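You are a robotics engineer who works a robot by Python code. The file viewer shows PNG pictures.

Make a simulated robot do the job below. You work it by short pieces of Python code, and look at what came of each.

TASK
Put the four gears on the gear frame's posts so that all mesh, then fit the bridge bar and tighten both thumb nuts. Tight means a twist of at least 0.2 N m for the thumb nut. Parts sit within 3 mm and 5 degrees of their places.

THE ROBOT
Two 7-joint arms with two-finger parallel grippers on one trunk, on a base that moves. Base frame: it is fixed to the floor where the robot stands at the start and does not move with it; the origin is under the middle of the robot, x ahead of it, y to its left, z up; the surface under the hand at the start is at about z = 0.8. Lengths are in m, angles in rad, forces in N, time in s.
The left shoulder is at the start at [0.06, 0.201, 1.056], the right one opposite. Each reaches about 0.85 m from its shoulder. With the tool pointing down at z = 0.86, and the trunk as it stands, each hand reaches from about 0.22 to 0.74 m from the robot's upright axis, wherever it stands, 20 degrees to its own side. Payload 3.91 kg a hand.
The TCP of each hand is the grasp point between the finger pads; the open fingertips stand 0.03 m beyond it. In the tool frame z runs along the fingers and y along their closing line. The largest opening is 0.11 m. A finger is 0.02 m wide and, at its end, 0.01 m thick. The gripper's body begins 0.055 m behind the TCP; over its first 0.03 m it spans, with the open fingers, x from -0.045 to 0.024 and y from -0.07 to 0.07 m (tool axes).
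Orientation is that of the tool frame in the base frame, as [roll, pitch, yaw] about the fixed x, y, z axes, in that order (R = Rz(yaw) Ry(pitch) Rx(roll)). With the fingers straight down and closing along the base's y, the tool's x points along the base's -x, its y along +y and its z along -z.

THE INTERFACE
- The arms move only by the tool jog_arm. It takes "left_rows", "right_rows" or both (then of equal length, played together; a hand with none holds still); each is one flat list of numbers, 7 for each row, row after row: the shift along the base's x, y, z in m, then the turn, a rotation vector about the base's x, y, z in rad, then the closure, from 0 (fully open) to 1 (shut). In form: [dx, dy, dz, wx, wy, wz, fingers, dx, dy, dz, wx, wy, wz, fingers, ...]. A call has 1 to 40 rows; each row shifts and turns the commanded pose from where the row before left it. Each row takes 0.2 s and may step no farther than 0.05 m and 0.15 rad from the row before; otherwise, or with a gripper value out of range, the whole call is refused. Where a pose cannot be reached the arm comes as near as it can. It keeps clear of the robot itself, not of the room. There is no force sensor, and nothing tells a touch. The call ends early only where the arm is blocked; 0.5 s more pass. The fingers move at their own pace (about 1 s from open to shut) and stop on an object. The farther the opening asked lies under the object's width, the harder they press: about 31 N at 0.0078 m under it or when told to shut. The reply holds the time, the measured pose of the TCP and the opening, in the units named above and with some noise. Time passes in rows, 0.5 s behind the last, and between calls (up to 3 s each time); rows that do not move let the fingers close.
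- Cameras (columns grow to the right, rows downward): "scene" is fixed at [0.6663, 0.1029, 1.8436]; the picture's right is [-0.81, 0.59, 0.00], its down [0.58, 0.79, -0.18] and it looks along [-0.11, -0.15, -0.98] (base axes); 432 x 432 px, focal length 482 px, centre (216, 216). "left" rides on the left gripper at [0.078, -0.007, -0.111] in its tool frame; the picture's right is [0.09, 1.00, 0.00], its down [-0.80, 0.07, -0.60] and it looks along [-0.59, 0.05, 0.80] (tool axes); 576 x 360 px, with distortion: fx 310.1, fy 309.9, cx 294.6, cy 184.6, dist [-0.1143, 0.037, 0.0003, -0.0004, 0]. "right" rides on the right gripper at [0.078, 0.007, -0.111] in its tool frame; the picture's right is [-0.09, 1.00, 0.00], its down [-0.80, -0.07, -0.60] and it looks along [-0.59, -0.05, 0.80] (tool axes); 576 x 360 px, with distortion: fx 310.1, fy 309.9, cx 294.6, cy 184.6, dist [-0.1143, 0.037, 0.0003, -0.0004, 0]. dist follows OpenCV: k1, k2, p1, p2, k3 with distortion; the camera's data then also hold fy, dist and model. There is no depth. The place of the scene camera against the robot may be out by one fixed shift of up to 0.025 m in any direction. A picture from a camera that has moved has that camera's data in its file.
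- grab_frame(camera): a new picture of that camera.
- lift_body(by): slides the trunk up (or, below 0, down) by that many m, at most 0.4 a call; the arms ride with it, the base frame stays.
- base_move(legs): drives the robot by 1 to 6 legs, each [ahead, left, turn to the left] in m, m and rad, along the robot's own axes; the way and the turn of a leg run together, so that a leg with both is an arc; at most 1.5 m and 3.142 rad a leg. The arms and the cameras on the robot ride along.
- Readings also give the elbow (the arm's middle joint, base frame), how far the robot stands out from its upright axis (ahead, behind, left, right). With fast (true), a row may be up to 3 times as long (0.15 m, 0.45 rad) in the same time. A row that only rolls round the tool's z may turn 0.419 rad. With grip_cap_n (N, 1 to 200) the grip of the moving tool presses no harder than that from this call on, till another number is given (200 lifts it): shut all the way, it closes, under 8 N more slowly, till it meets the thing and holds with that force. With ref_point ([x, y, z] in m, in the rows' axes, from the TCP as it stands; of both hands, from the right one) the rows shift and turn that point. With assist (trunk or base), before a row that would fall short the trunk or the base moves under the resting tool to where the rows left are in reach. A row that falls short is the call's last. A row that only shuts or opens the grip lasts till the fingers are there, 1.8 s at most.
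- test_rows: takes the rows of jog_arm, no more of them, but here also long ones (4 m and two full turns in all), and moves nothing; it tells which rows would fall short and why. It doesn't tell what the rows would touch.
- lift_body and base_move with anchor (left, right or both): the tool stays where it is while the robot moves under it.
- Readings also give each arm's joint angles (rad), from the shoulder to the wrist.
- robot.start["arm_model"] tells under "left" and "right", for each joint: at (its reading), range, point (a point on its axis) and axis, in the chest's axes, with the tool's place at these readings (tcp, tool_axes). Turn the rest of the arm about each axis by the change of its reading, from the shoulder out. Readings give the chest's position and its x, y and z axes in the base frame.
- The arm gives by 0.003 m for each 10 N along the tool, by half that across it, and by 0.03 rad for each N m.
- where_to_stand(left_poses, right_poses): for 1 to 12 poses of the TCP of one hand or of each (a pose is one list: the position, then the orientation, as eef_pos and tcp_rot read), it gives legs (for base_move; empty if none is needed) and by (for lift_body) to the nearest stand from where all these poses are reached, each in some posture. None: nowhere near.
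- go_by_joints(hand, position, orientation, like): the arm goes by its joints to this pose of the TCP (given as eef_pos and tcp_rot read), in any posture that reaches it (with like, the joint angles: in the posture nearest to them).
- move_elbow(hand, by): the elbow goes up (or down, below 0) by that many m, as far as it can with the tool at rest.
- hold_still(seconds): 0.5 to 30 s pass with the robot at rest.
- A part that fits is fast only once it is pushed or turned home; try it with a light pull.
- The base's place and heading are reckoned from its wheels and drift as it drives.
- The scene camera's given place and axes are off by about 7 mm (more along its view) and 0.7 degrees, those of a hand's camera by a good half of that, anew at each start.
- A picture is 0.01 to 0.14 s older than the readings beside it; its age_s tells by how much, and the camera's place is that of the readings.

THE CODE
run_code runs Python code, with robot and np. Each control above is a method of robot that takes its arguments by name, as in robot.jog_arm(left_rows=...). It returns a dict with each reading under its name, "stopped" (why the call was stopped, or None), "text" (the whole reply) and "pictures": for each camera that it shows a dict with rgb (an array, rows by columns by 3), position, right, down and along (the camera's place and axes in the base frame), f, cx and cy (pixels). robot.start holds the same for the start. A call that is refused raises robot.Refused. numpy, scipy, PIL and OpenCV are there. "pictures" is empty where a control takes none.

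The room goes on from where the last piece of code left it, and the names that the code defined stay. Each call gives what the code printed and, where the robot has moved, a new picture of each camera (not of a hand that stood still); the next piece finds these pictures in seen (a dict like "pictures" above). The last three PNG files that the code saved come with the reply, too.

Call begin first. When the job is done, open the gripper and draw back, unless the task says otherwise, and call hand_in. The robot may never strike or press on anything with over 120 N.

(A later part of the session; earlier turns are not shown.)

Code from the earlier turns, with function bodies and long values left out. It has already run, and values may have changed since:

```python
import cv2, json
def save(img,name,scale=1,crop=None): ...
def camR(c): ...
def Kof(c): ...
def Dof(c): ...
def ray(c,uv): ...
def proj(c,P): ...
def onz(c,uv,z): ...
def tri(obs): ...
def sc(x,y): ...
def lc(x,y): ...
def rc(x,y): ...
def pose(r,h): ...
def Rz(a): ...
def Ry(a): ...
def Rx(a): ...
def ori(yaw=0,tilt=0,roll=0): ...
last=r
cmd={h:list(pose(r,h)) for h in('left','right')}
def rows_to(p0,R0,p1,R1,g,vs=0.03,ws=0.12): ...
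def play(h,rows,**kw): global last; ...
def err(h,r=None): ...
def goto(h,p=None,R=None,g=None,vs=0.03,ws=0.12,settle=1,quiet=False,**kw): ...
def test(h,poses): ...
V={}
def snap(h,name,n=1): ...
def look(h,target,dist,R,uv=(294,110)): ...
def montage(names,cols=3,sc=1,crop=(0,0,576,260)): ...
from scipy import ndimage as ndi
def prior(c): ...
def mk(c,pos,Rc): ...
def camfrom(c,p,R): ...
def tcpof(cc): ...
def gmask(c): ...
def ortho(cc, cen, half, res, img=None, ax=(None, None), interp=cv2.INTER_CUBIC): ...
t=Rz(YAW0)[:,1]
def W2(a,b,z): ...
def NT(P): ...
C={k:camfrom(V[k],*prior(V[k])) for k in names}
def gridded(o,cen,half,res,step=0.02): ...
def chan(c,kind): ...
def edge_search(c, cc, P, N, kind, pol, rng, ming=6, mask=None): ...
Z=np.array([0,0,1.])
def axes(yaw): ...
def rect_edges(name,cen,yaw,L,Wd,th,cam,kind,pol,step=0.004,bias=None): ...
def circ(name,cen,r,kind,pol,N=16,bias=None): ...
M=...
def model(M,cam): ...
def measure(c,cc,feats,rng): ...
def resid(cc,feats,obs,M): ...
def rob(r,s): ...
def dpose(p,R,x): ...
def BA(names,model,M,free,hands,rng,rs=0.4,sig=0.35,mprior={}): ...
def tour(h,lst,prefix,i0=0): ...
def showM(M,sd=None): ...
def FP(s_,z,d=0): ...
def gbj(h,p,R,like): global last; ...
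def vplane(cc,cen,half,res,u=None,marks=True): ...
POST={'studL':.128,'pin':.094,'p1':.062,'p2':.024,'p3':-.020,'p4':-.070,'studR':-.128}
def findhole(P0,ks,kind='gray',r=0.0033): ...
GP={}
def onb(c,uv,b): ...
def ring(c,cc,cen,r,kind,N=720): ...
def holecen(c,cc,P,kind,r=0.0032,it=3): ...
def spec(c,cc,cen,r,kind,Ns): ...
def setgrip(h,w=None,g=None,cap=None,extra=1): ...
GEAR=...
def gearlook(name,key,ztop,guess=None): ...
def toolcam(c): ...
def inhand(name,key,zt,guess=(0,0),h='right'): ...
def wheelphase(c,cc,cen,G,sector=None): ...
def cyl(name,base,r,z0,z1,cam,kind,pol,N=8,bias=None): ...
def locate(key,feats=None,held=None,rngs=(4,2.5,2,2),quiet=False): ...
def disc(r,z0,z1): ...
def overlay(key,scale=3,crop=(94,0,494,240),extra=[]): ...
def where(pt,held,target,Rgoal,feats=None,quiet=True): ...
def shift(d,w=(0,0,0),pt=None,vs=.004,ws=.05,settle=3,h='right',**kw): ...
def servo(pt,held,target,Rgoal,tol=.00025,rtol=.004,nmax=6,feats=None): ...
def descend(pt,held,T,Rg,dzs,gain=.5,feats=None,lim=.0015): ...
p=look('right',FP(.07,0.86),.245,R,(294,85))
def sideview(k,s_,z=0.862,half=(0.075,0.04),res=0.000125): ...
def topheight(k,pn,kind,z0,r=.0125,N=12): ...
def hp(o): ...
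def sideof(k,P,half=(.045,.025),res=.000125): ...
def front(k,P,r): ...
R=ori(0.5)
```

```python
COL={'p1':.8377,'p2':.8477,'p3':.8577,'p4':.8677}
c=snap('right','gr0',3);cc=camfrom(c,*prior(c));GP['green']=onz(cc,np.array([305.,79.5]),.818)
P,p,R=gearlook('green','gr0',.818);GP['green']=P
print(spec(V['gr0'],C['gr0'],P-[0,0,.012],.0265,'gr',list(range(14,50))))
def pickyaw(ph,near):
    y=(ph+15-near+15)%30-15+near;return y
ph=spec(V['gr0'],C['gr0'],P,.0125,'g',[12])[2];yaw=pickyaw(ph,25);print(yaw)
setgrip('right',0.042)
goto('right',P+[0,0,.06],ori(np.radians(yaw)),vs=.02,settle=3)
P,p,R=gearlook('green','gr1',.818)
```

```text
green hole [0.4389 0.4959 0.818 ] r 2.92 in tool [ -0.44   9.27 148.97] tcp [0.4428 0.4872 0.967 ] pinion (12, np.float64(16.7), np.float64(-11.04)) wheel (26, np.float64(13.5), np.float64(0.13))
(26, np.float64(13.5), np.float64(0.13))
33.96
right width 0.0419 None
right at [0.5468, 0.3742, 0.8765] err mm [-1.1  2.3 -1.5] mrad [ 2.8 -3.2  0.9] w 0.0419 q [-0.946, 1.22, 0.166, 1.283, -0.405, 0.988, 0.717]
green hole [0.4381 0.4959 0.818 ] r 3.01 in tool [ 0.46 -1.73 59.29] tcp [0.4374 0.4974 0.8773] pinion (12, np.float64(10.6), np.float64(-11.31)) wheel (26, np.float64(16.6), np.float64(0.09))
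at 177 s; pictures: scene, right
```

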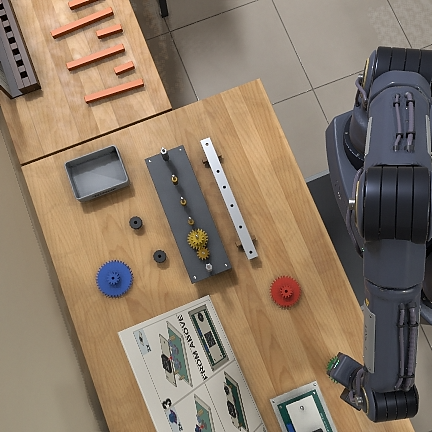

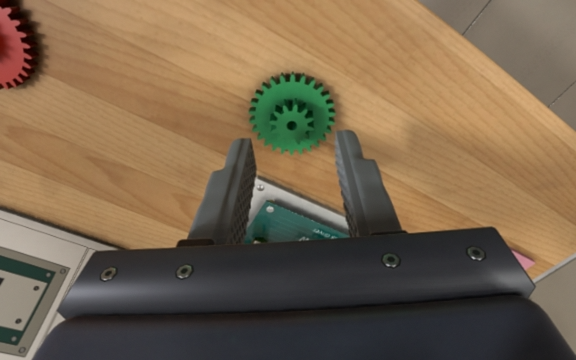

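```python
def pickgear(name,P,p,tag,zg=.8385):
    d=P-p;d[2]=0
    goto('right',np.r_[(cmd['right'][0]+d)[:2],.853],vs=.012,settle=3,quiet=True)
    P,p,R=gearlook(name,tag+'2',.818,P);d=P-p;d[2]=0;dz=p[2]-cmd['right'][0][2]
    goto('right',np.r_[(cmd['right'][0]+d*.8)[:2],zg-dz*.7],vs=.007,settle=3,quiet=True)
    P,p,R=gearlook(name,tag+'3',.818,P);z1=p[2]
    d=P-p;d[2]=0
    if np.linalg.norm(d)>.0008:
        shift(d*.8);P,p,R=gearlook(name,tag+'3',.818,P);z1=p[2]
    setgrip('right',g=1,cap=15,extra=3)
    P,p,R=gearlook(name,tag+'4',.818,P);zt=(z1+p[2])/2-.818
    goto('right',cmd['right'][0]+[0,0,.03],vs=.01,settle=2,quiet=True)
    Ph,ph=inhand(name,tag+'5',zt)
    save(np.hstack([cv2.resize(V[k]['rgb'][60:220,204:384],None,fx=4,fy=4,interpolation=cv2.INTER_CUBIC) for k in(tag+'3',tag+'5')]),'a.png')
    return Ph,ph
Ph,ph=pickgear('green',P,p,'gr')
```

```text
green hole [0.4383 0.4964 0.818 ] r 3.06 in tool [-1.32  0.66 33.7 ] tcp [0.4376 0.495  0.8517] pinion (12, np.float64(8.0), np.float64(-10.78)) wheel (26, np.float64(13.1), np.float64(0.21))
green hole [0.4392 0.4964 0.818 ] r 3.08 in tool [-0.4   0.32 20.76] tcp [0.439  0.4959 0.8388] pinion (12, np.float64(8.9), np.float64(-11.1)) wheel (26, np.float64(11.0), np.float64(0.17))
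right width 0.0258 None
green hole [0.4383 0.4959 0.818 ] r 3.04 in tool [ 0.34 -0.02 20.35] tcp [0.4386 0.4961 0.8383] pinion (12, np.float64(3.6), np.float64(-10.23)) wheel (26, np.float64(10.0), np.float64(0.38))
green in hand (tool mm) [ 0.19 -0.04 20.55] r 3.04 pinion (12, np.float64(3.3), np.float64(-14.28)) wheel (np.float64(-5.82), np.float64(19.1)) w 0.0258
at 183 s; pictures: scene, right, a.png
```

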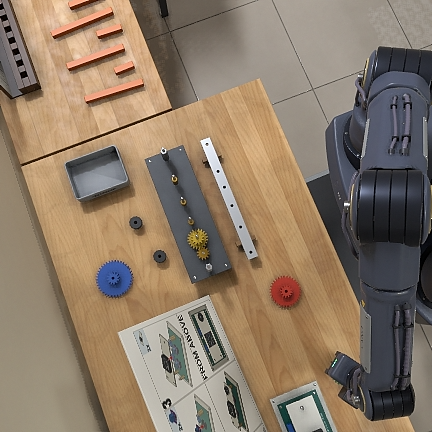

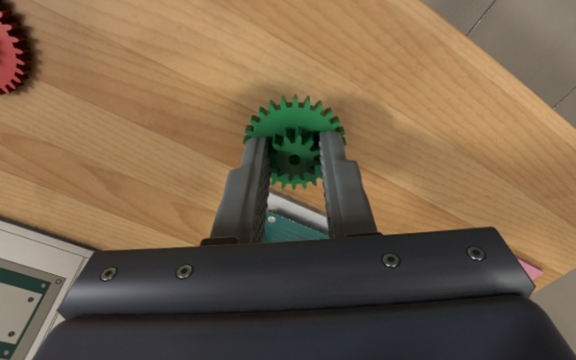

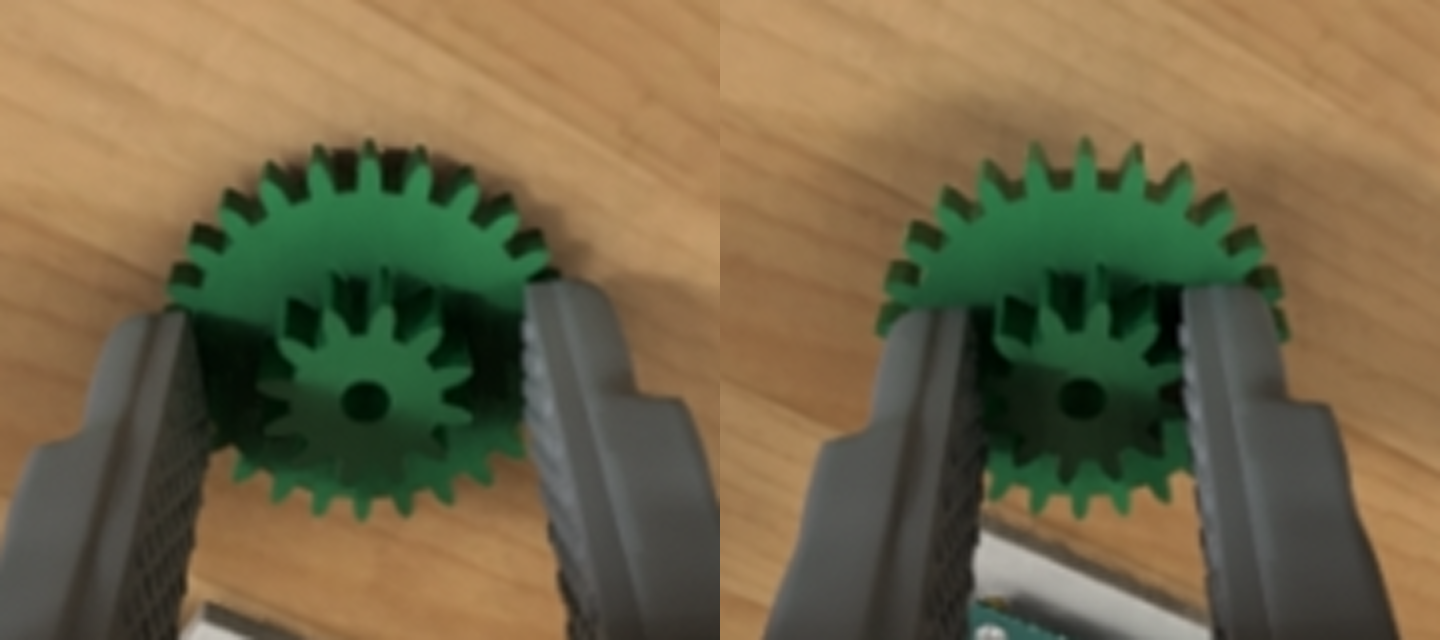

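```python
def meshphase(php,N):
    th=-90+np.degrees(M['pyaw']);a=(php-th+15)%30-15
    return th+180-a*12/N+180/N
def meshyaw(php,ph,N,near=-90):
    p=360/N;return (meshphase(php,N)-ph-near+p/2)%p-p/2+near
def pinphase(k,pn,kind,z):
    an,v,_=ring(V[k],C[k],FP(POST[pn],z),.0125,kind);v=v-ndi.uniform_filter1d(v,60,mode='wrap');v=v/(ndi.uniform_filter1d(abs(v),60,mode='wrap')+2)
    Fq=(v*np.exp(12j*an)).mean();return round(np.degrees(np.angle(Fq))/12,2),round(abs(Fq),2)
goto('right',cmd['right'][0]+[0,0,.12],vs=.02,quiet=True)
goto('right',W2(.48,.2,.99),ori(0),quiet=True)
goto('right',W2(.55,.1,.99),ori(-np.pi/2),quiet=True)
pt=Ph+[0,0,.019];held=disc(.031,.018,.041);T=FP(POST['p2'],.8935,.0002)
goto('right',T+[0,0,.99-.8935],quiet=True)
goto('right',T+[0,0,pt[2]+.02],vs=.012,settle=3)
e,w,k=where(pt,held,T,ori(-np.pi/2),quiet=False)
php=pinphase(k,'p1','r',.8568);print(php,topheight(k,'p1','r',.8568));yaw=meshyaw(php[0],ph,26);print(yaw)
Rg=ori(np.radians(yaw));goto('right',None,Rg,quiet=True)
e,w,k=servo(pt,held,T+[0,0,.004],Rg,rtol=.006)
print(inhand('green','gr6',Ph[2]))
save(overlay(k,4),'a.png')
```

```text
right at [0.6124, -0.0548, 0.9524] err mm [-2.1  0.2 -0.7] mrad [-3.5 -1.8  3.2] w 0.0258 q [-0.471, 0.639, -0.374, 1.663, -0.161, 0.935, 1.829]
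k24 n 130 med 0.11 dx [-0.84 -0.22 -0.92 -0.33 -0.57  1.  ] sd [0.13 0.14 0.12 0.81 0.83 0.58] ['plate0', 'plate1', 'bar0', 'bar1', 'h2', 'h3', 'h4']
k24 err ntz mm [-2.08 -0.44 18.56] rot [-3.3 -1.6  3. ] tcp z - cmd -1.44 w 0.0258
(np.float64(-7.28), np.float64(0.33)) (np.float64(0.8606), np.float64(0.4), np.float64(-4.95))
-88.89408562476649
k25 err ntz mm [-2.11  0.29 14.89] rot [-4.1 -0.8 -3.2] tcp z - cmd -1.11 w 0.0258
k26 err ntz mm [ 0.46 -0.17  0.01] rot [ 2.7 -1.1  2.3] tcp z - cmd -1.10 w 0.0258
k27 err ntz mm [ 0.54 -0.23  0.09] rot [ 2.8 -1.2  2.3] tcp z - cmd -1.00 w 0.0258
k28 err ntz mm [ 0.53 -0.23  0.09] rot [ 2.8 -1.3  2.3] tcp z - cmd -0.95 w 0.0258
k29 err ntz mm [ 0.16 -0.14  0.45] rot [ 2.8 -1.3  2.4] tcp z - cmd -0.53 w 0.0258
green in hand (tool mm) [ 0.19 -0.04 20.55] r 3.03 pinion (12, np.float64(19.1), np.float64(14.95)) wheel (np.float64(-5.66), np.float64(13.1)) w 0.0258
(array([ 0.0002, -0.    ,  0.0206]), np.float64(-5.66))
at 198 s; pictures: scene, right, a.png
```

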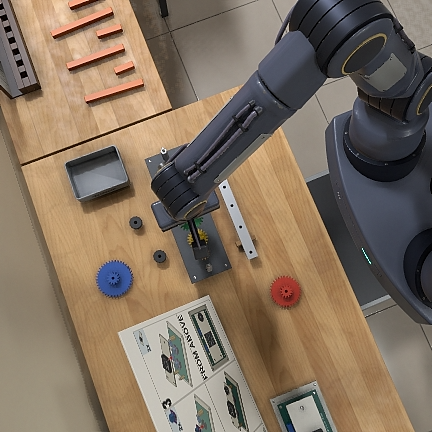

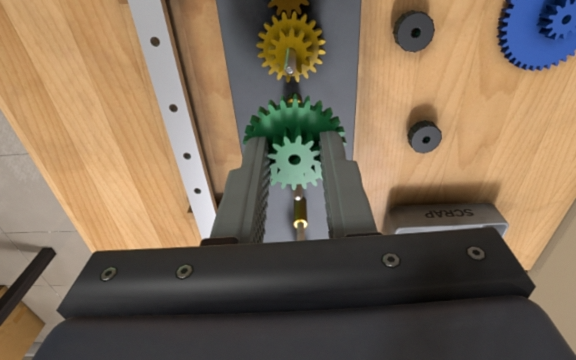

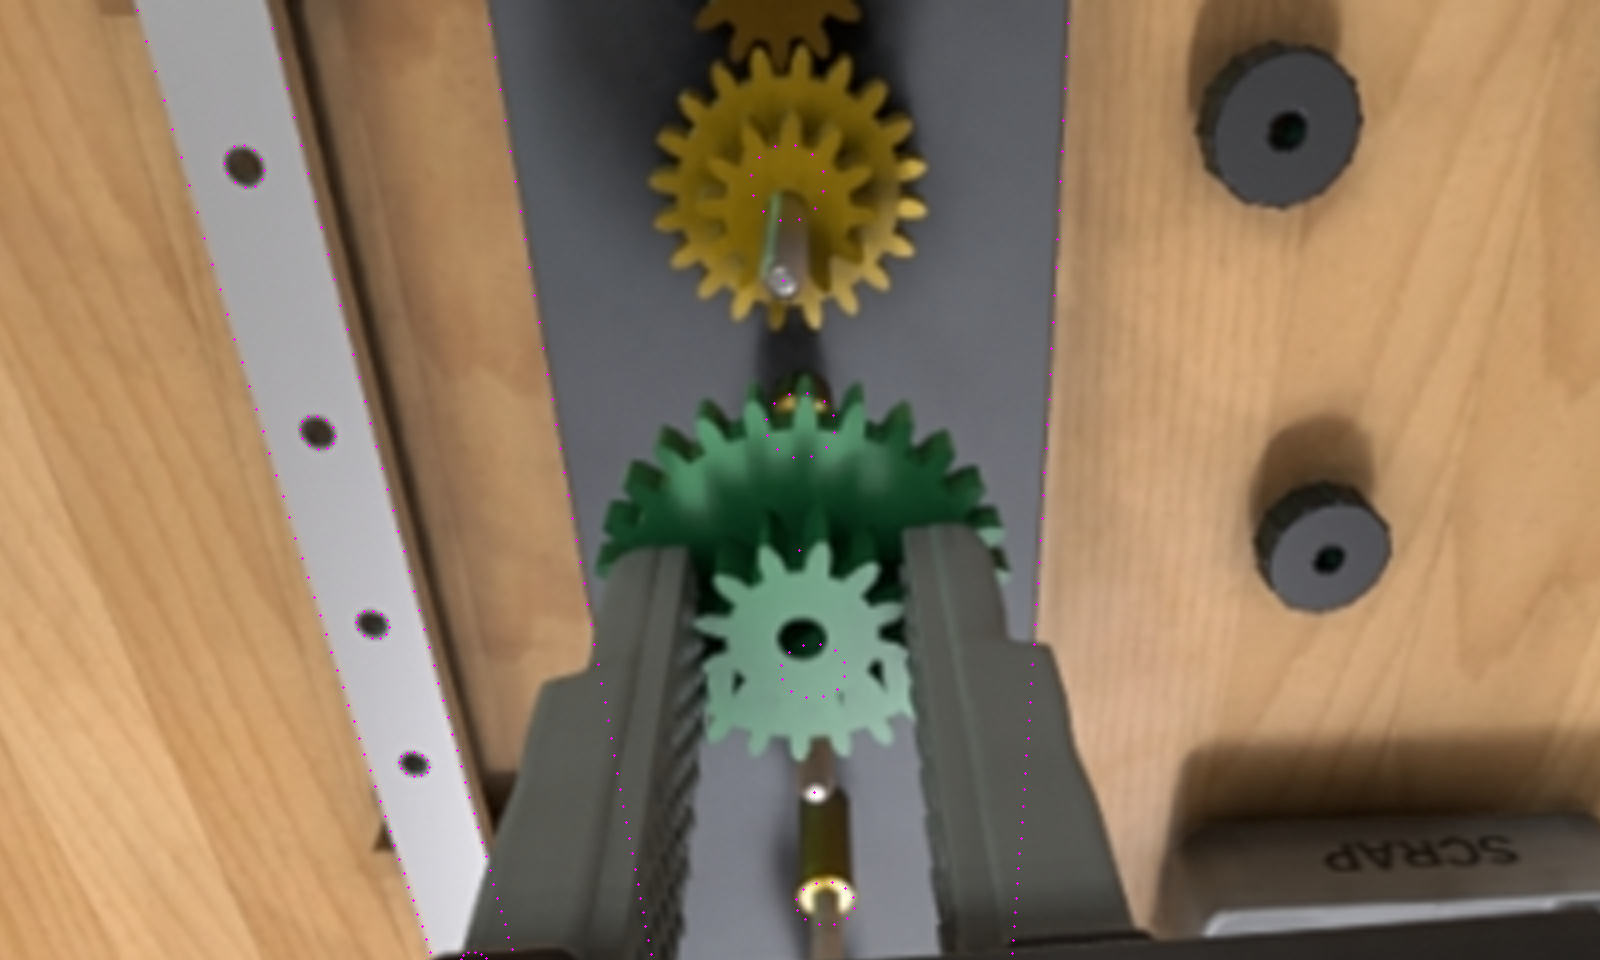

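```python
e,w,k=descend(pt,held,T,Rg,[.003,.002,.002,.003,.005,.007,.008,.007],lim=.002)
def meshcheck(k,name,prev,Ph):
    G=GEAR[name];Gp=GEAR[prev];p,Rt=tcpof(C[k]);cen=p+Rt@(Ph+[0,0,.0115]);zp=COL[Gp['post']]+.019
    wp=wheelphase(V[k],C[k],cen,G);pp=pinphase(k,Gp['post'],Gp['hk'],zp);pw=wheelphase(V[k],C[k],FP(POST[Gp['post']],zp-.0115),Gp,(np.pi/2,2.0))
    want=meshphase(pp[0],G['N']);pit=360/G['N'];d=(want-wp[0]+pit/2)%pit-pit/2
    print('wheel',wp,'prev pinion',pp,'prev wheel',pw,'turn by',round(d,2));return d
meshcheck(k,'green','yellow',Ph)
save(overlay(k,6,(204,20,384,180)),'a.png')
```

```text
k30 err ntz mm [ 0.16 -0.14  4.45] rot [ 2.8 -1.3  2.4] tcp z - cmd -0.52 w 0.0258
k31 err ntz mm [-0.4  -0.05  1.51] rot [ 2.2 -1.3  2.1] tcp z - cmd -0.46 w 0.0258
k32 err ntz mm [-0.56 -1.09 -1.21] rot [ 2.3 -1.7  2.7] tcp z - cmd -1.18 w 0.0258
k33 err ntz mm [ 0.03 -0.25 -3.53] rot [ 3.1 -1.4  2.4] tcp z - cmd -1.50 w 0.0258
k34 err ntz mm [ 0.06  0.14 -6.1 ] rot [1.2 0.2 2.5] tcp z - cmd -1.07 w 0.0258
k35 err ntz mm [  0.14  -0.04 -10.76] rot [ 2.2 -0.1  2.7] tcp z - cmd -0.73 w 0.0258
k36 err ntz mm [ -0.3    0.16 -18.42] rot [ 2.4 -1.7  2.5] tcp z - cmd -1.39 w 0.0258
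k37 err ntz mm [  0.04   0.13 -26.94] rot [ 2.5 -2.   2.7] tcp z - cmd -1.91 w 0.0258
k38 err ntz mm [  0.08  -0.18 -33.08] rot [ 3.2 -0.9  2.4] tcp z - cmd -1.05 w 0.0258
wheel (np.float64(2.5), np.float64(9.1)) prev pinion (np.float64(-6.58), np.float64(0.53)) prev wheel (np.float64(7.91), np.float64(20.3)) turn by -0.61
at 208 s; pictures: scene, right, a.png
```

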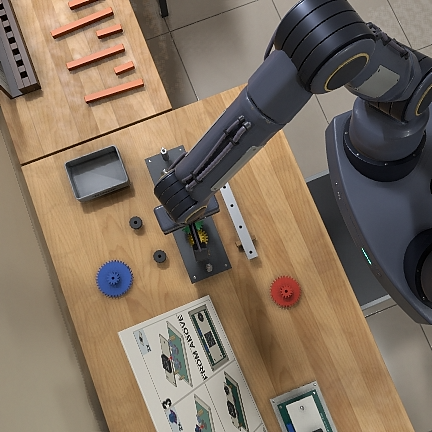

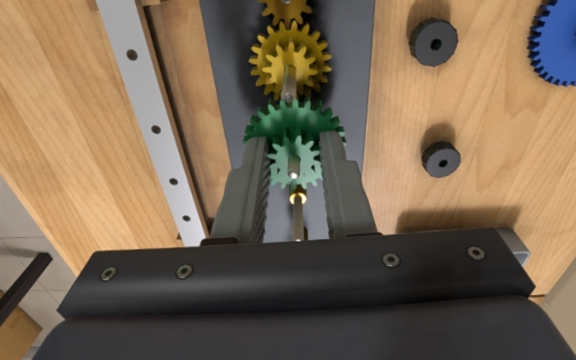

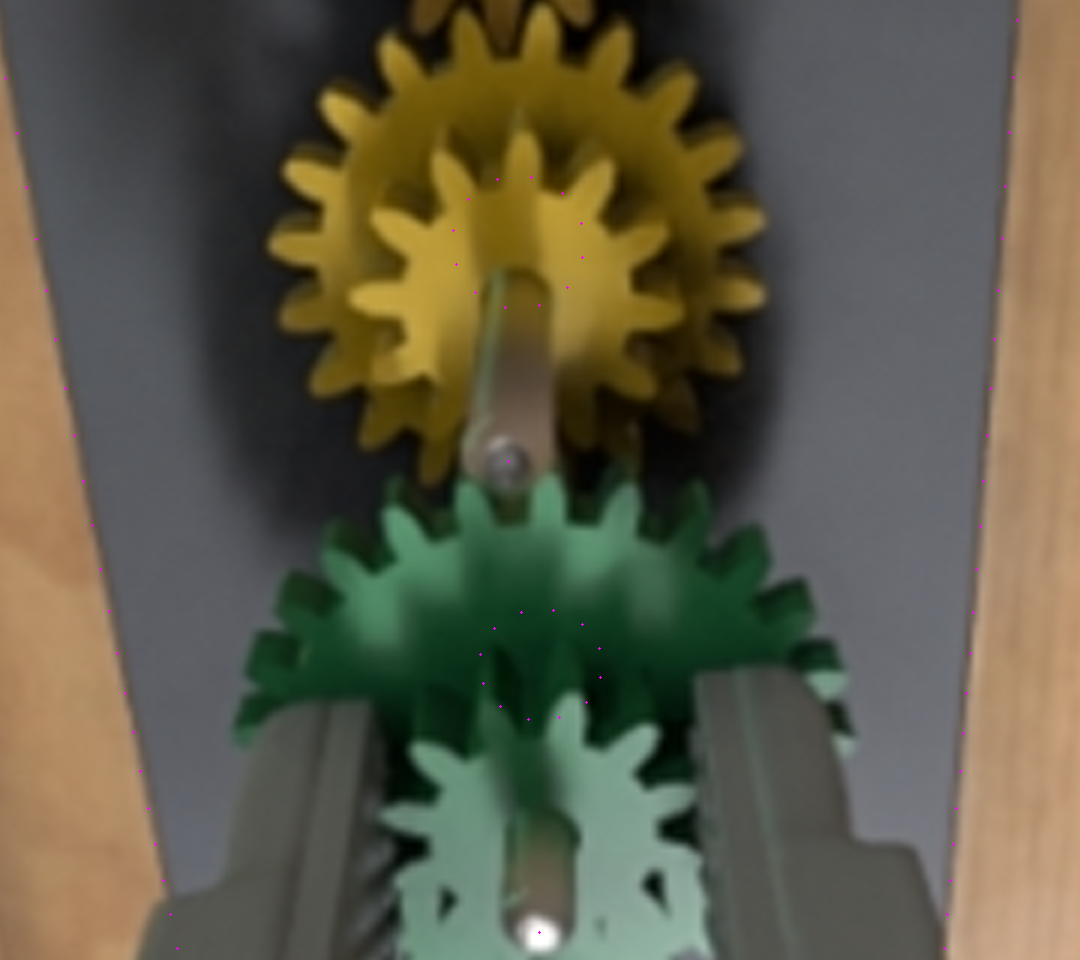

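```python
shift([0,0,0],[0,0,np.radians(-.6)],pt)
e,w,k=descend(pt,held,T,Rg,[.002,.002,.002,.003,.003,.001,.001],lim=.0018)
meshcheck(k,'green','yellow',Ph)
save(overlay(k,5,(204,20,384,180)),'a.png')
```

```text
k39 err ntz mm [ -0.14  -0.29 -33.74] rot [ 2.4  0.1 -7. ] tcp z - cmd -1.71 w 0.0258
k40 err ntz mm [  0.01   0.13 -35.6 ] rot [ 1.8  1.5 -6.3] tcp z - cmd -1.57 w 0.0258
k41 err ntz mm [ -0.17   0.14 -37.31] rot [ 2.5  0.1 -6.5] tcp z - cmd -1.28 w 0.0258
k42 err ntz mm [ -0.31   0.11 -39.1 ] rot [ 2.5  0.3 -6.7] tcp z - cmd -1.08 w 0.0258
k43 err ntz mm [  0.03   0.07 -42.1 ] rot [ 1.7  1.9 -6.6] tcp z - cmd -1.07 w 0.0258
k44 err ntz mm [ -0.04   0.19 -44.46] rot [-0.3  0.5 -6.4] tcp z - cmd -0.43 w 0.0258
k45 err ntz mm [  0.06   0.1  -45.87] rot [ 2.7  0.7 -6.1] tcp z - cmd -0.84 w 0.0258
k46 err ntz mm [ -0.25   0.03 -46.55] rot [ 3.1 -0.3 -6.6] tcp z - cmd -0.52 w 0.0258
wheel (np.float64(1.59), np.float64(7.1)) prev pinion (np.float64(-6.25), np.float64(0.6)) prev wheel (np.float64(7.82), np.float64(20.3)) turn by 0.14
at 216 s; pictures: scene, right, a.png
```

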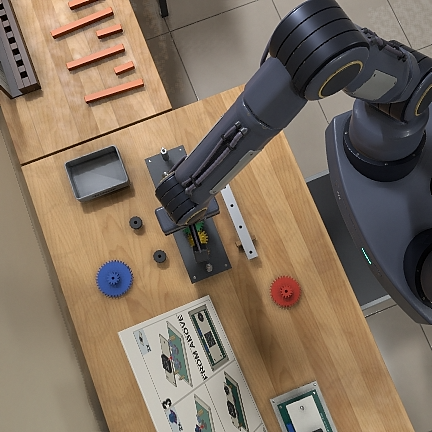

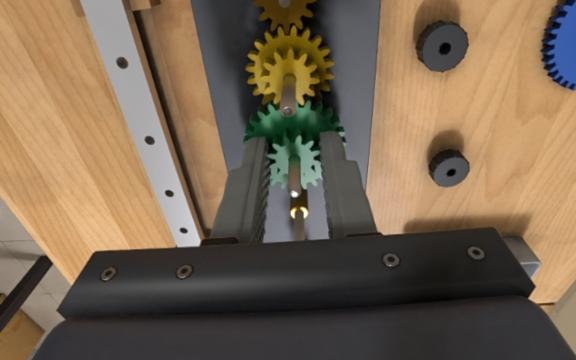

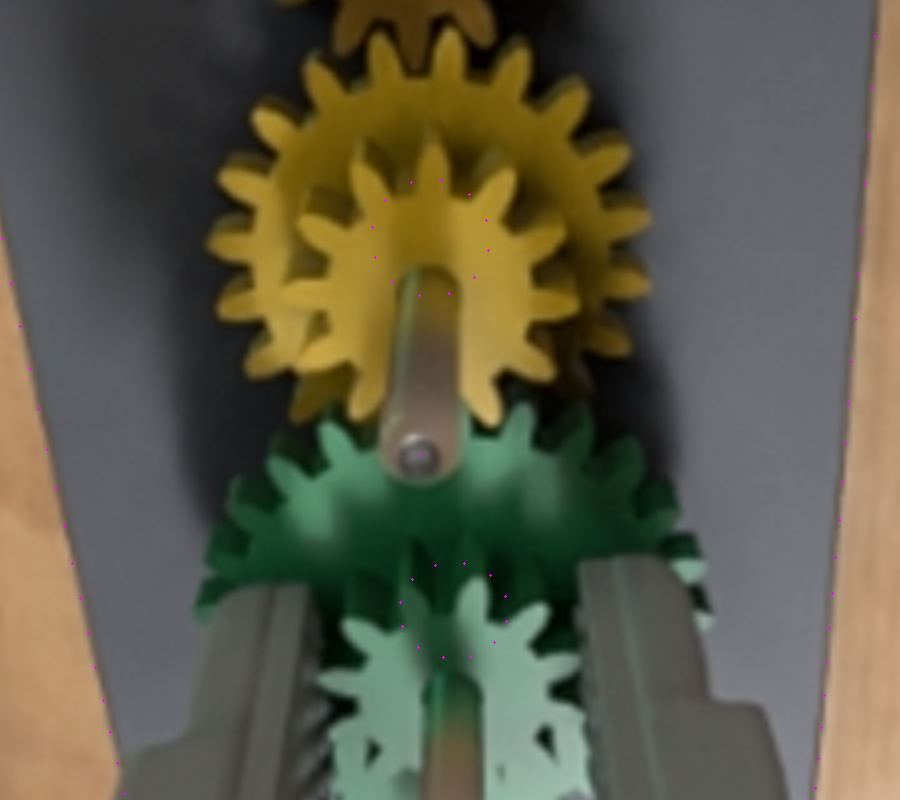

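```python
e,w,k=descend(pt,held,T,Rg,[.001],lim=.0018)
shift([0,0,.001]);setgrip('right',0.042)
goto('right',cmd['right'][0]+[0,0,.06],vs=.015,settle=3,quiet=True)
snap('right','gr7',4);locate('gr7');print(topheight('gr7','p2','g',.8667),topheight('gr7','p1','r',.8567))
goto('right',np.r_[cmd['right'][0][:2],.99],quiet=True)
goto('right',W2(.50,.16,.99),ori(0),quiet=True)
goto('right',GP['red']+[0,0,.13],ori(0),settle=3)
P,p,R=gearlook('red','rd0',.818);GP['red']=P
print(spec(V['rd0'],C['rd0'],P-[0,0,.012],.0325,'rg',list(range(14,50))))
ph=spec(V['rd0'],C['rd0'],P,.0125,'r',[12])[2];yaw=pickyaw(ph,5);print(yaw)
goto('right',P+[0,0,.06],ori(np.radians(yaw)),vs=.02,settle=3)
P,p,R=gearlook('red','rd1',.818)
save(overlay('gr7',4,(174,0,414,200)),'a.png')
```

```text
k47 err ntz mm [ -0.25   0.04 -46.55] rot [ 3.1 -0.4 -6.6] tcp z - cmd -0.52 w 0.0258
k48 err ntz mm [  0.04  -0.1  -46.59] rot [ 3.4 -0.1 -6.6] tcp z - cmd 0.44 w 0.0258
right width 0.0418 None
gr7 n 121 med 0.1 dx [-0.3   0.23  0.2  -0.28 -0.53  0.09] sd [0.12 0.14 0.12 0.81 0.83 0.61] ['plate0', 'plate1', 'bar0', 'bar1', 'h2', 'h3', 'h4']
(np.float64(0.866), np.float64(0.54), np.float64(-13.33)) (np.float64(0.8572), np.float64(0.68), np.float64(-6.91))
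right at [0.5369, 0.1805, 0.9471] err mm [-2.4  1.8 -1. ] mrad [-3.3 -2.3  0.4] w 0.0418 q [-0.75, 0.726, 0.024, 1.794, -0.347, 0.899, 1.026]
red hole [0.4787 0.3072 0.818 ] r 3.01 in tool [ -1.99  -0.05 129.21] tcp [0.4763 0.3075 0.9472] pinion (12, np.float64(17.8), np.float64(1.29)) wheel (32, np.float64(13.3), np.float64(2.89))
(32, np.float64(13.3), np.float64(2.89))
16.29
right at [0.54, 0.1797, 0.8759] err mm [ 0.2  0.5 -2.1] mrad [-0.5 -2.  -5.7] w 0.0418 q [-0.67, 0.876, 0.066, 1.833, -0.482, 0.728, 0.85]
red hole [0.4795 0.3072 0.818 ] r 3.01 in tool [-1.11 -0.66 58.84] tcp [0.4782 0.3075 0.8768] pinion (12, np.float64(10.6), np.float64(1.24)) wheel (32, np.float64(13.4), np.float64(2.94))
at 227 s; pictures: scene, right, a.png
```

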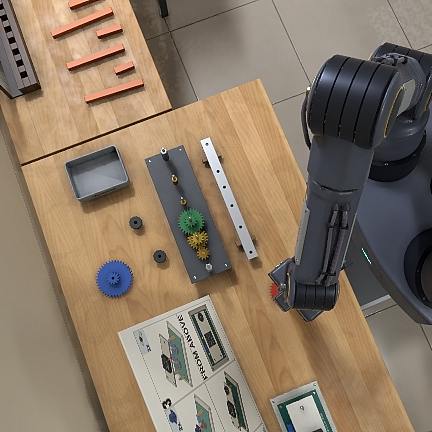

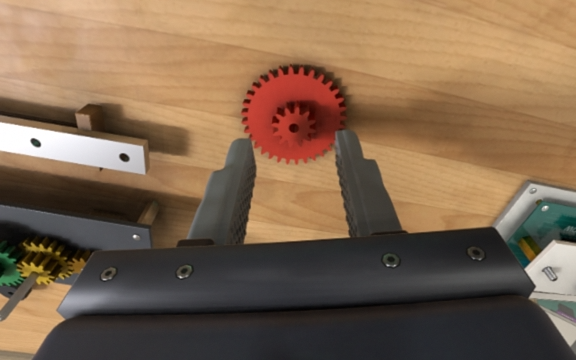

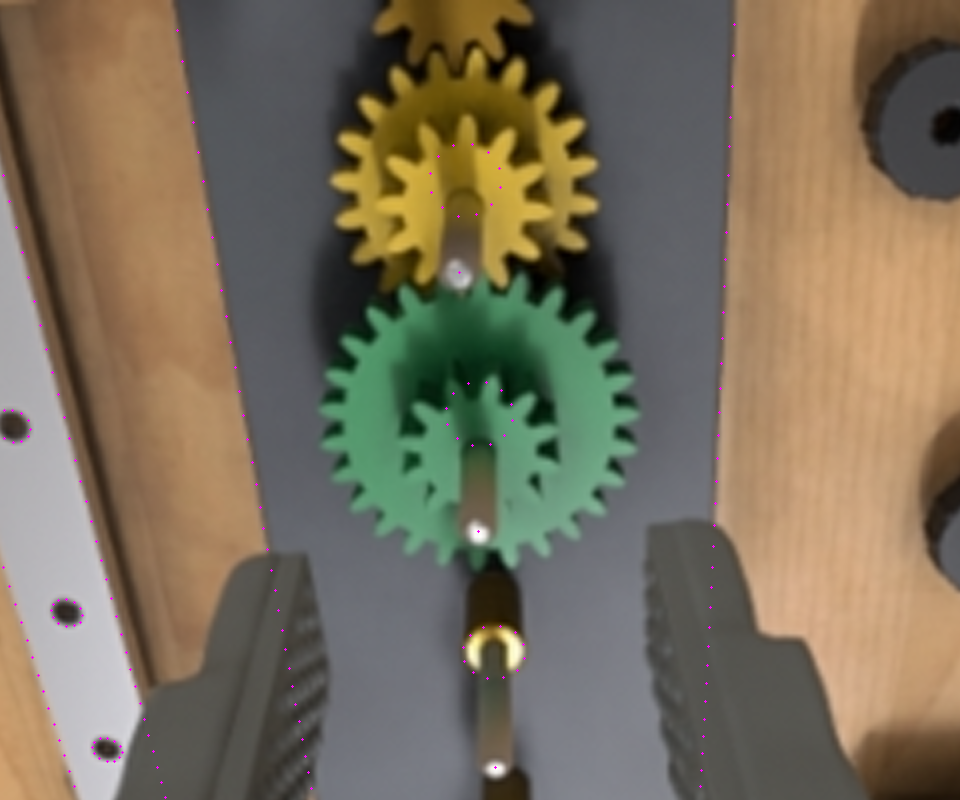

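```python
COL={'p1':.8377,'p2':.8472,'p3':.8567,'p4':.8662}
Ph,ph=pickgear('red',P,p,'rd')
```

```text
red hole [0.4787 0.3063 0.818 ] r 3.06 in tool [-0.23  0.15 33.98] tcp [0.4784 0.306  0.852 ] pinion (12, np.float64(5.2), np.float64(1.58)) wheel (32, np.float64(12.4), np.float64(2.95))
red hole [0.4789 0.3067 0.818 ] r 3.07 in tool [-0.4  -0.58 20.81] tcp [0.4783 0.3072 0.8388] pinion (12, np.float64(4.4), np.float64(1.45)) wheel (32, np.float64(11.7), np.float64(2.96))
right width 0.0257 None
red hole [0.4791 0.3068 0.818 ] r 3.09 in tool [-0.57 -0.12 21.27] tcp [0.4785 0.3068 0.8393] pinion (12, np.float64(1.8), np.float64(2.84)) wheel (32, np.float64(11.2), np.float64(3.0))
red in hand (tool mm) [-0.44 -0.12 21.04] r 3.08 pinion (12, np.float64(0.7), np.float64(-12.51)) wheel (np.float64(-2.04), np.float64(17.0)) w 0.0257
at 233 s; pictures: scene, right, a.png
```

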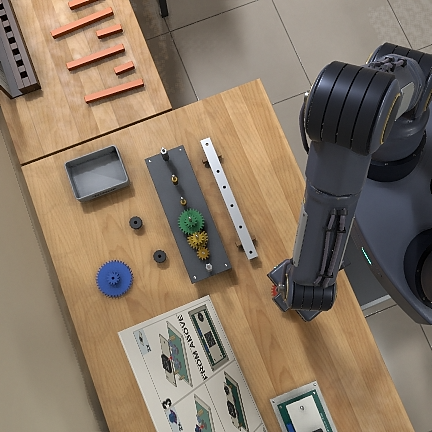

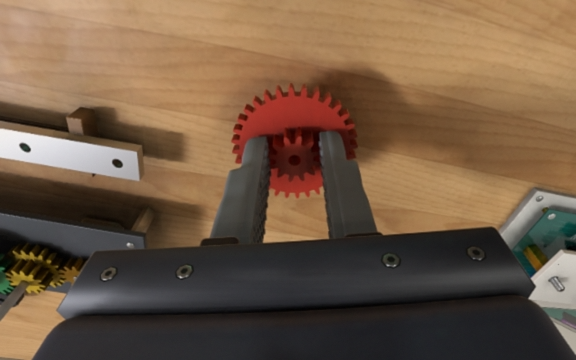

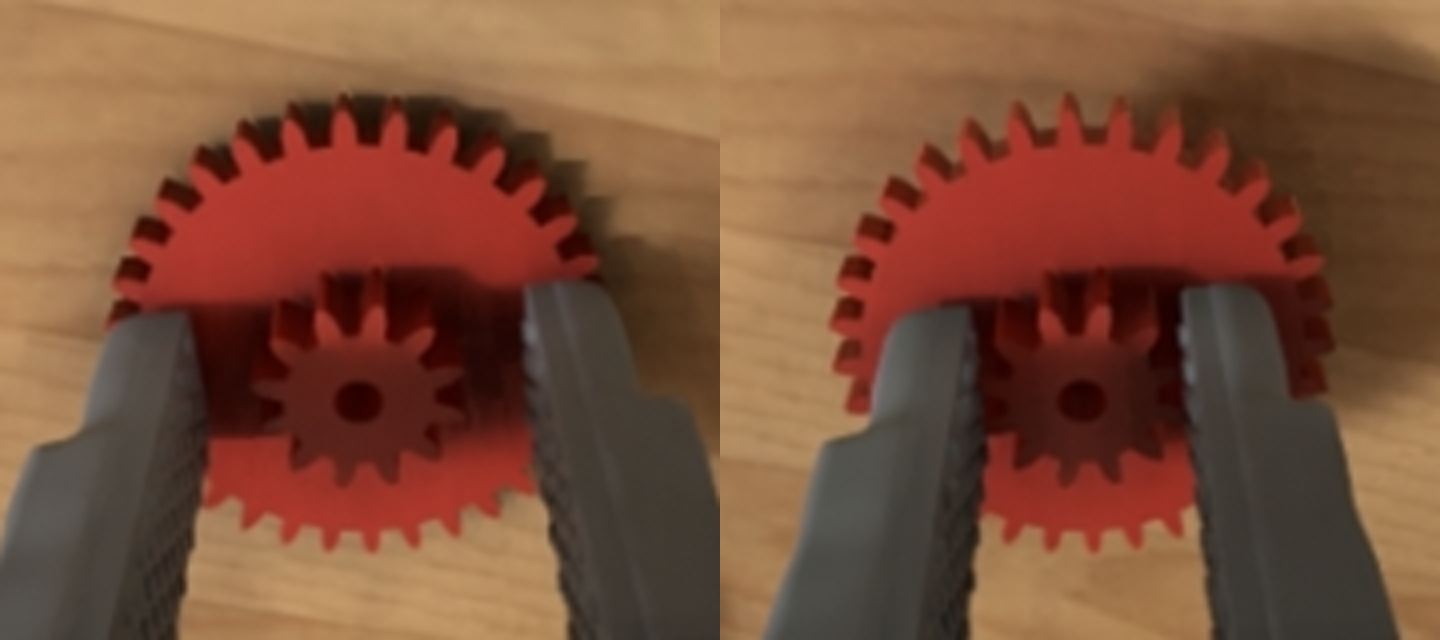

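```python
goto('right',np.r_[cmd['right'][0][:2],.99],vs=.02,quiet=True)
goto('right',W2(.50,.16,.99),ori(0),quiet=True)
goto('right',W2(.56,.06,.99),ori(-np.pi/2),quiet=True)
pt=Ph+[0,0,.019];held=disc(.037,.018,.041);T=FP(POST['p3'],.8935,.0002)
goto('right',T+[0,0,.99-.8935],quiet=True)
goto('right',T+[0,0,pt[2]+.02],vs=.012,settle=3)
e,w,k=where(pt,held,T,ori(-np.pi/2),quiet=False)
php=pinphase(k,'p2','g',.8662);print(php);yaw=meshyaw(php[0],ph,32);print(yaw)
Rg=ori(np.radians(yaw));goto('right',None,Rg,quiet=True)
e,w,k=servo(pt,held,T+[0,0,.004],Rg,rtol=.006)
print(inhand('red','rd6',Ph[2]));meshcheck(k,'red','green',Ph)
save(overlay(k,3),'a.png')
```

```text
right at [0.6009, -0.0997, 0.9515] err mm [-2.1 -2.3 -2. ] mrad [-3.2  3.5  1.2] w 0.0257 q [-0.36, 0.585, -0.347, 1.682, -0.201, 0.935, 1.759]
k49 n 125 med 0.09 dx [-1.14  0.42 -0.76  0.16 -0.29  0.74] sd [0.13 0.14 0.12 0.82 0.84 0.6 ] ['plate0', 'plate1', 'bar0', 'bar1', 'h1', 'h2', 'h3']
k49 err ntz mm [-3.03 -2.01 18.27] rot [-3.1  1.2  1.2] tcp z - cmd -1.73 w 0.0257
(np.float64(-14.14), np.float64(0.56))
-89.36535687066845
k50 err ntz mm [-2.13 -1.69 14.62] rot [-2.3  0.3 -0.4] tcp z - cmd -1.38 w 0.0257
k51 err ntz mm [-0.32  0.41 -0.03] rot [-2.7  0.9 -0.5] tcp z - cmd -1.41 w 0.0257
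k52 err ntz mm [ 0.24 -0.08  0.23] rot [-2.8  1.  -0.5] tcp z - cmd -1.18 w 0.0257
red in hand (tool mm) [-0.49 -0.09 21.04] r 3.04 pinion (12, np.float64(22.1), np.float64(14.81)) wheel (np.float64(-1.97), np.float64(20.7)) w 0.0257
(array([-0.0005, -0.0001,  0.021 ]), np.float64(-1.97))
wheel (np.float64(-1.43), np.float64(20.5)) prev pinion (np.float64(-13.98), np.float64(0.58)) prev wheel (np.float64(1.54), np.float64(7.5)) turn by -0.04
at 246 s; pictures: scene, right, a.png
```

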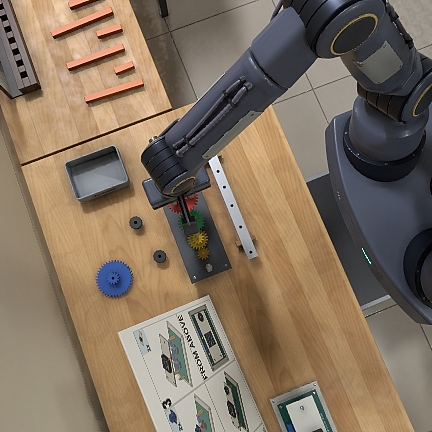

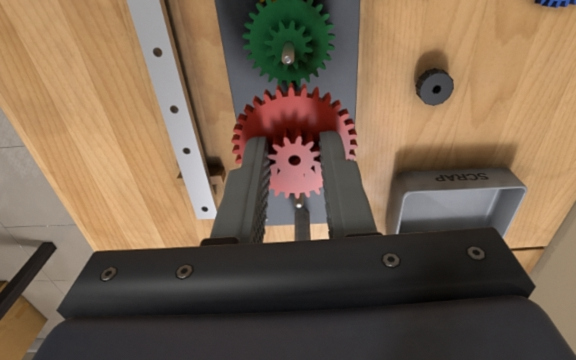

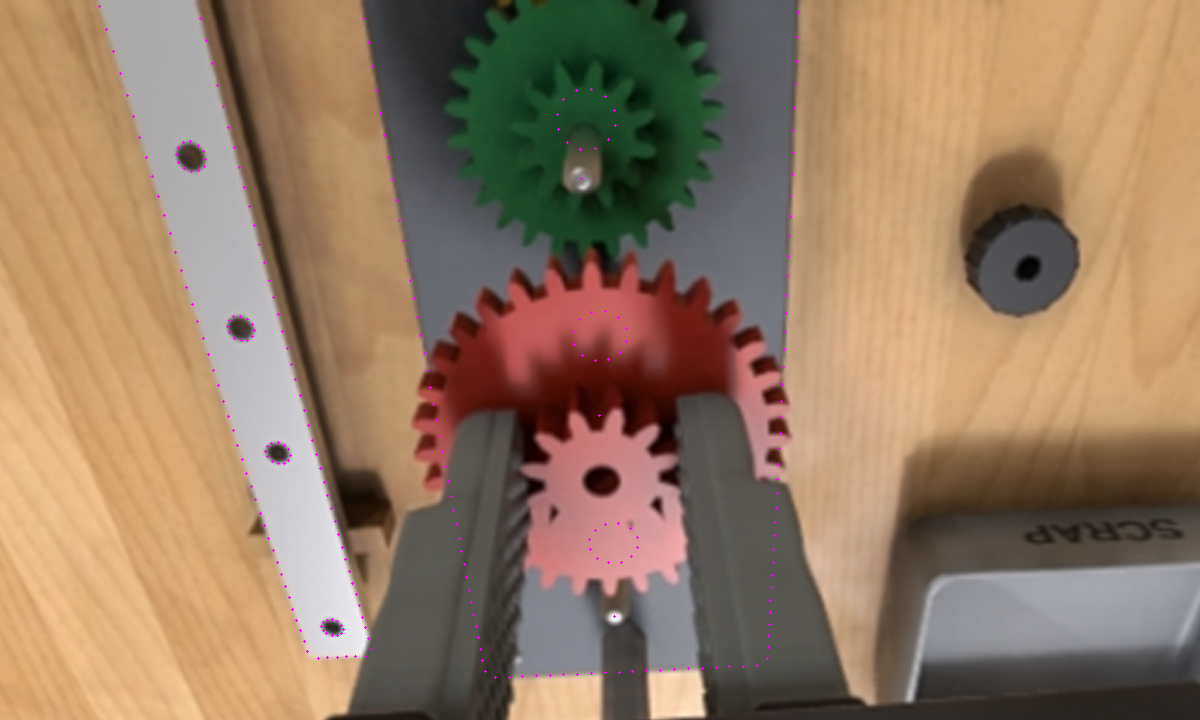

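```python
e,w,k=descend(pt,held,T,Rg,[.003,.002,.002,.003,.005,.007,.006],lim=.002,gain=.3)
d=meshcheck(k,'red','green',Ph)
if e[2]<-.022 and abs(d)<.5:
    e,w,k=descend(pt,held,T,Rg,[.002,.002,.003,.003,.002,.001,.001],lim=.0017,gain=.3)
save(overlay(k,5,(204,10,384,180)),'a.png')
```

```text
k53 err ntz mm [ 0.23 -0.08  4.22] rot [-2.7  1.  -0.5] tcp z - cmd -1.19 w 0.0257
k54 err ntz mm [ 0.54 -0.38  1.62] rot [-3.7  1.1 -0.5] tcp z - cmd -0.79 w 0.0257
k55 err ntz mm [ 0.11  0.37 -0.77] rot [-3.1  1.2 -1. ] tcp z - cmd -1.18 w 0.0257
k56 err ntz mm [ 0.35 -0.16 -2.58] rot [-2.8  1.2 -0.9] tcp z - cmd -0.99 w 0.0257
k57 err ntz mm [-0.02 -0.27 -6.07] rot [-4.3  4.6 -1.1] tcp z - cmd -1.48 w 0.0257
k58 err ntz mm [ -0.08  -0.41 -10.63] rot [-3.6  4.9 -1.1] tcp z - cmd -1.04 w 0.0257
k59 err ntz mm [ -0.13  -0.42 -17.72] rot [-2.8  1.3 -0.7] tcp z - cmd -1.13 w 0.0257
k60 err ntz mm [ -0.1   -0.61 -23.45] rot [-2.3  1.6 -0.6] tcp z - cmd -0.86 w 0.0257
wheel (np.float64(-1.46), np.float64(20.9)) prev pinion (np.float64(-13.78), np.float64(0.57)) prev wheel (np.float64(1.72), np.float64(12.5)) turn by -0.08
k61 err ntz mm [ -0.11  -0.61 -23.44] rot [-2.3  1.6 -0.6] tcp z - cmd -0.85 w 0.0257
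k62 err ntz mm [ -0.46  -0.36 -26.09] rot [-2.9  1.4 -0.9] tcp z - cmd -1.50 w 0.0257
k63 err ntz mm [ -0.43  -0.35 -27.06] rot [-4.6  0.3 -1.4] tcp z - cmd -0.47 w 0.0257
k64 err ntz mm [ -0.11  -0.37 -30.76] rot [-4.3  2.8 -1.1] tcp z - cmd -1.17 w 0.0257
k65 err ntz mm [ -0.05  -0.34 -34.08] rot [-3.2  4.4 -1. ] tcp z - cmd -1.49 w 0.0257
k66 err ntz mm [ -0.08  -0.33 -36.13] rot [-3.8  3.7 -1.1] tcp z - cmd -1.54 w 0.0257
k67 err ntz mm [  0.02  -0.45 -36.9 ] rot [-2.8  2.7 -0.5] tcp z - cmd -1.31 w 0.0257
k68 err ntz mm [ -0.01  -0.57 -37.23] rot [-2.5  3.  -0.6] tcp z - cmd -0.64 w 0.0257
at 262 s; pictures: scene, right, a.png
```

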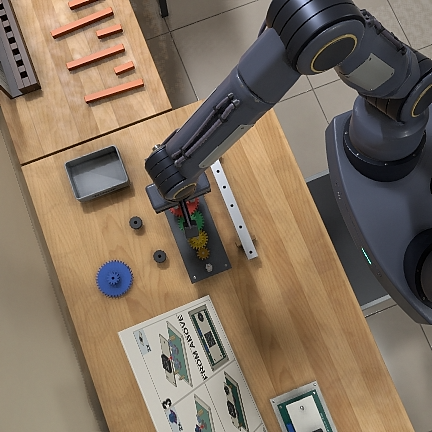

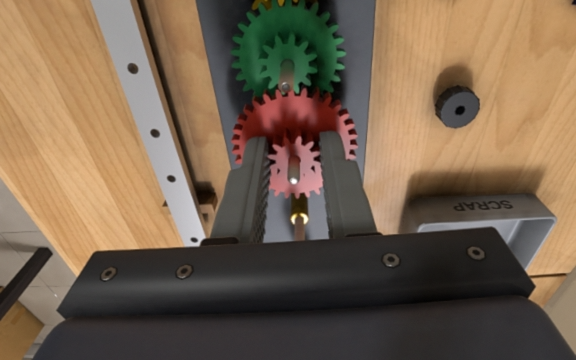

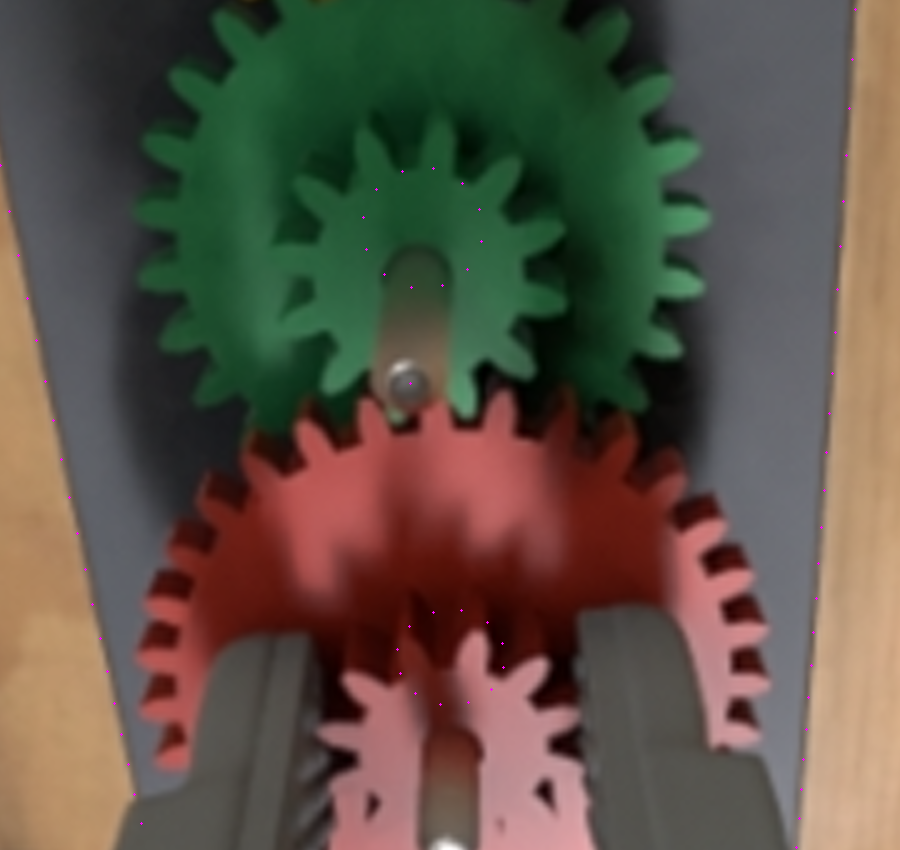

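```python
shift([0,0,.0005]);setgrip('right',0.042)
goto('right',cmd['right'][0]+[0,0,.05],vs=.015,settle=3,quiet=True)
snap('right','rd7',4);locate('rd7');print(topheight('rd7','p3','r',.8757),topheight('rd7','p2','g',.8662))
goto('right',np.r_[cmd['right'][0][:2],.99],quiet=True)
goto('right',W2(.64,.04,.99),ori(0),quiet=True)
R=ori(np.radians(95.5))
goto('right',W2(.72,.06,.98),R,quiet=True)
GP['blue']=W2(.8058,.1423,.818)
goto('right',GP['blue']+[0,0,.12]-.02*t,R,vs=.02,quiet=True)
goto('right',GP['blue']+[0,0,.06],R,vs=.015,settle=3)
P,p,R=gearlook('blue','bl1',.818)
```

```text
right width 0.0416 None
rd7 n 138 med 0.1 dx [-0.09 -0.73 -0.38 -0.46 -0.74  0.92] sd [0.12 0.14 0.11 0.71 0.8  0.6 ] ['plate0', 'plate1', 'plate3', 'bar0', 'bar1', 'h1', 'h2', 'h3']
(np.float64(0.8757), np.float64(0.56), np.float64(-14.86)) (np.float64(0.865), np.float64(0.67), np.float64(-14.58))
right at [0.8126, -0.061, 0.8757] err mm [-3.4  0.5 -2.3] mrad [ 0.4  2.6 -5.2] w 0.0416 q [-0.091, 1.332, 0.281, 0.548, -0.628, 1.381, -1.335]
blue hole [0.8071 0.1435 0.818 ] r 3.02 in tool [-0.88 -3.98 58.58] tcp [0.8034 0.1422 0.8766] pinion (12, np.float64(16.3), np.float64(-9.76)) wheel (38, np.float64(20.4), np.float64(1.17))
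at 276 s; pictures: scene, right
```

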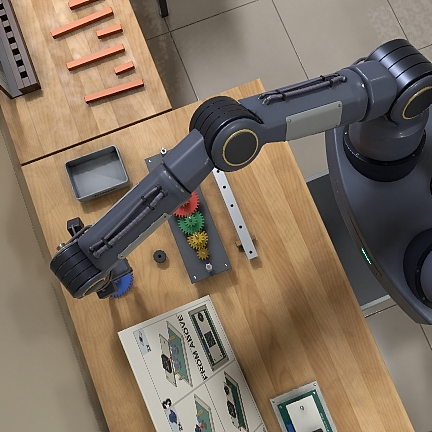

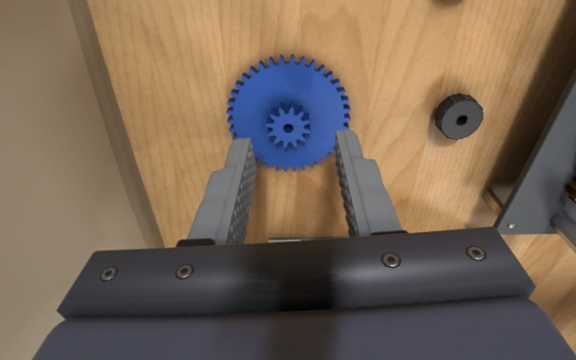

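```python
Ph,ph=pickgear('blue',P,p,'bl')
```

```text
blue hole [0.8064 0.1424 0.818 ] r 3.06 in tool [ 0.06  0.55 34.26] tcp [0.8071 0.1425 0.8523] pinion (12, np.float64(13.9), np.float64(-9.91)) wheel (38, np.float64(18.7), np.float64(1.16))
blue hole [0.8062 0.1428 0.818 ] r 3.12 in tool [-0.46  1.13 21.18] tcp [0.8074 0.1424 0.8392] pinion (12, np.float64(13.6), np.float64(-10.11)) wheel (38, np.float64(17.9), np.float64(1.18))
blue hole [0.8057 0.1431 0.818 ] r 3.08 in tool [ 0.33  0.09 21.11] tcp [0.8058 0.1434 0.8391] pinion (12, np.float64(14.3), np.float64(-10.03)) wheel (38, np.float64(18.6), np.float64(1.11))
right width 0.0255 None
blue hole [0.8065 0.1431 0.818 ] r 3.12 in tool [ 0.09 -0.09 20.97] tcp [0.8064 0.1431 0.839 ] pinion (12, np.float64(10.8), np.float64(-10.06)) wheel (38, np.float64(18.1), np.float64(1.2))
blue in hand (tool mm) [ 0.05 -0.1  21.04] r 3.11 pinion (12, np.float64(9.3), np.float64(14.73)) wheel (np.float64(0.69), np.float64(31.8)) w 0.0255
at 283 s; pictures: scene, right, a.png
```

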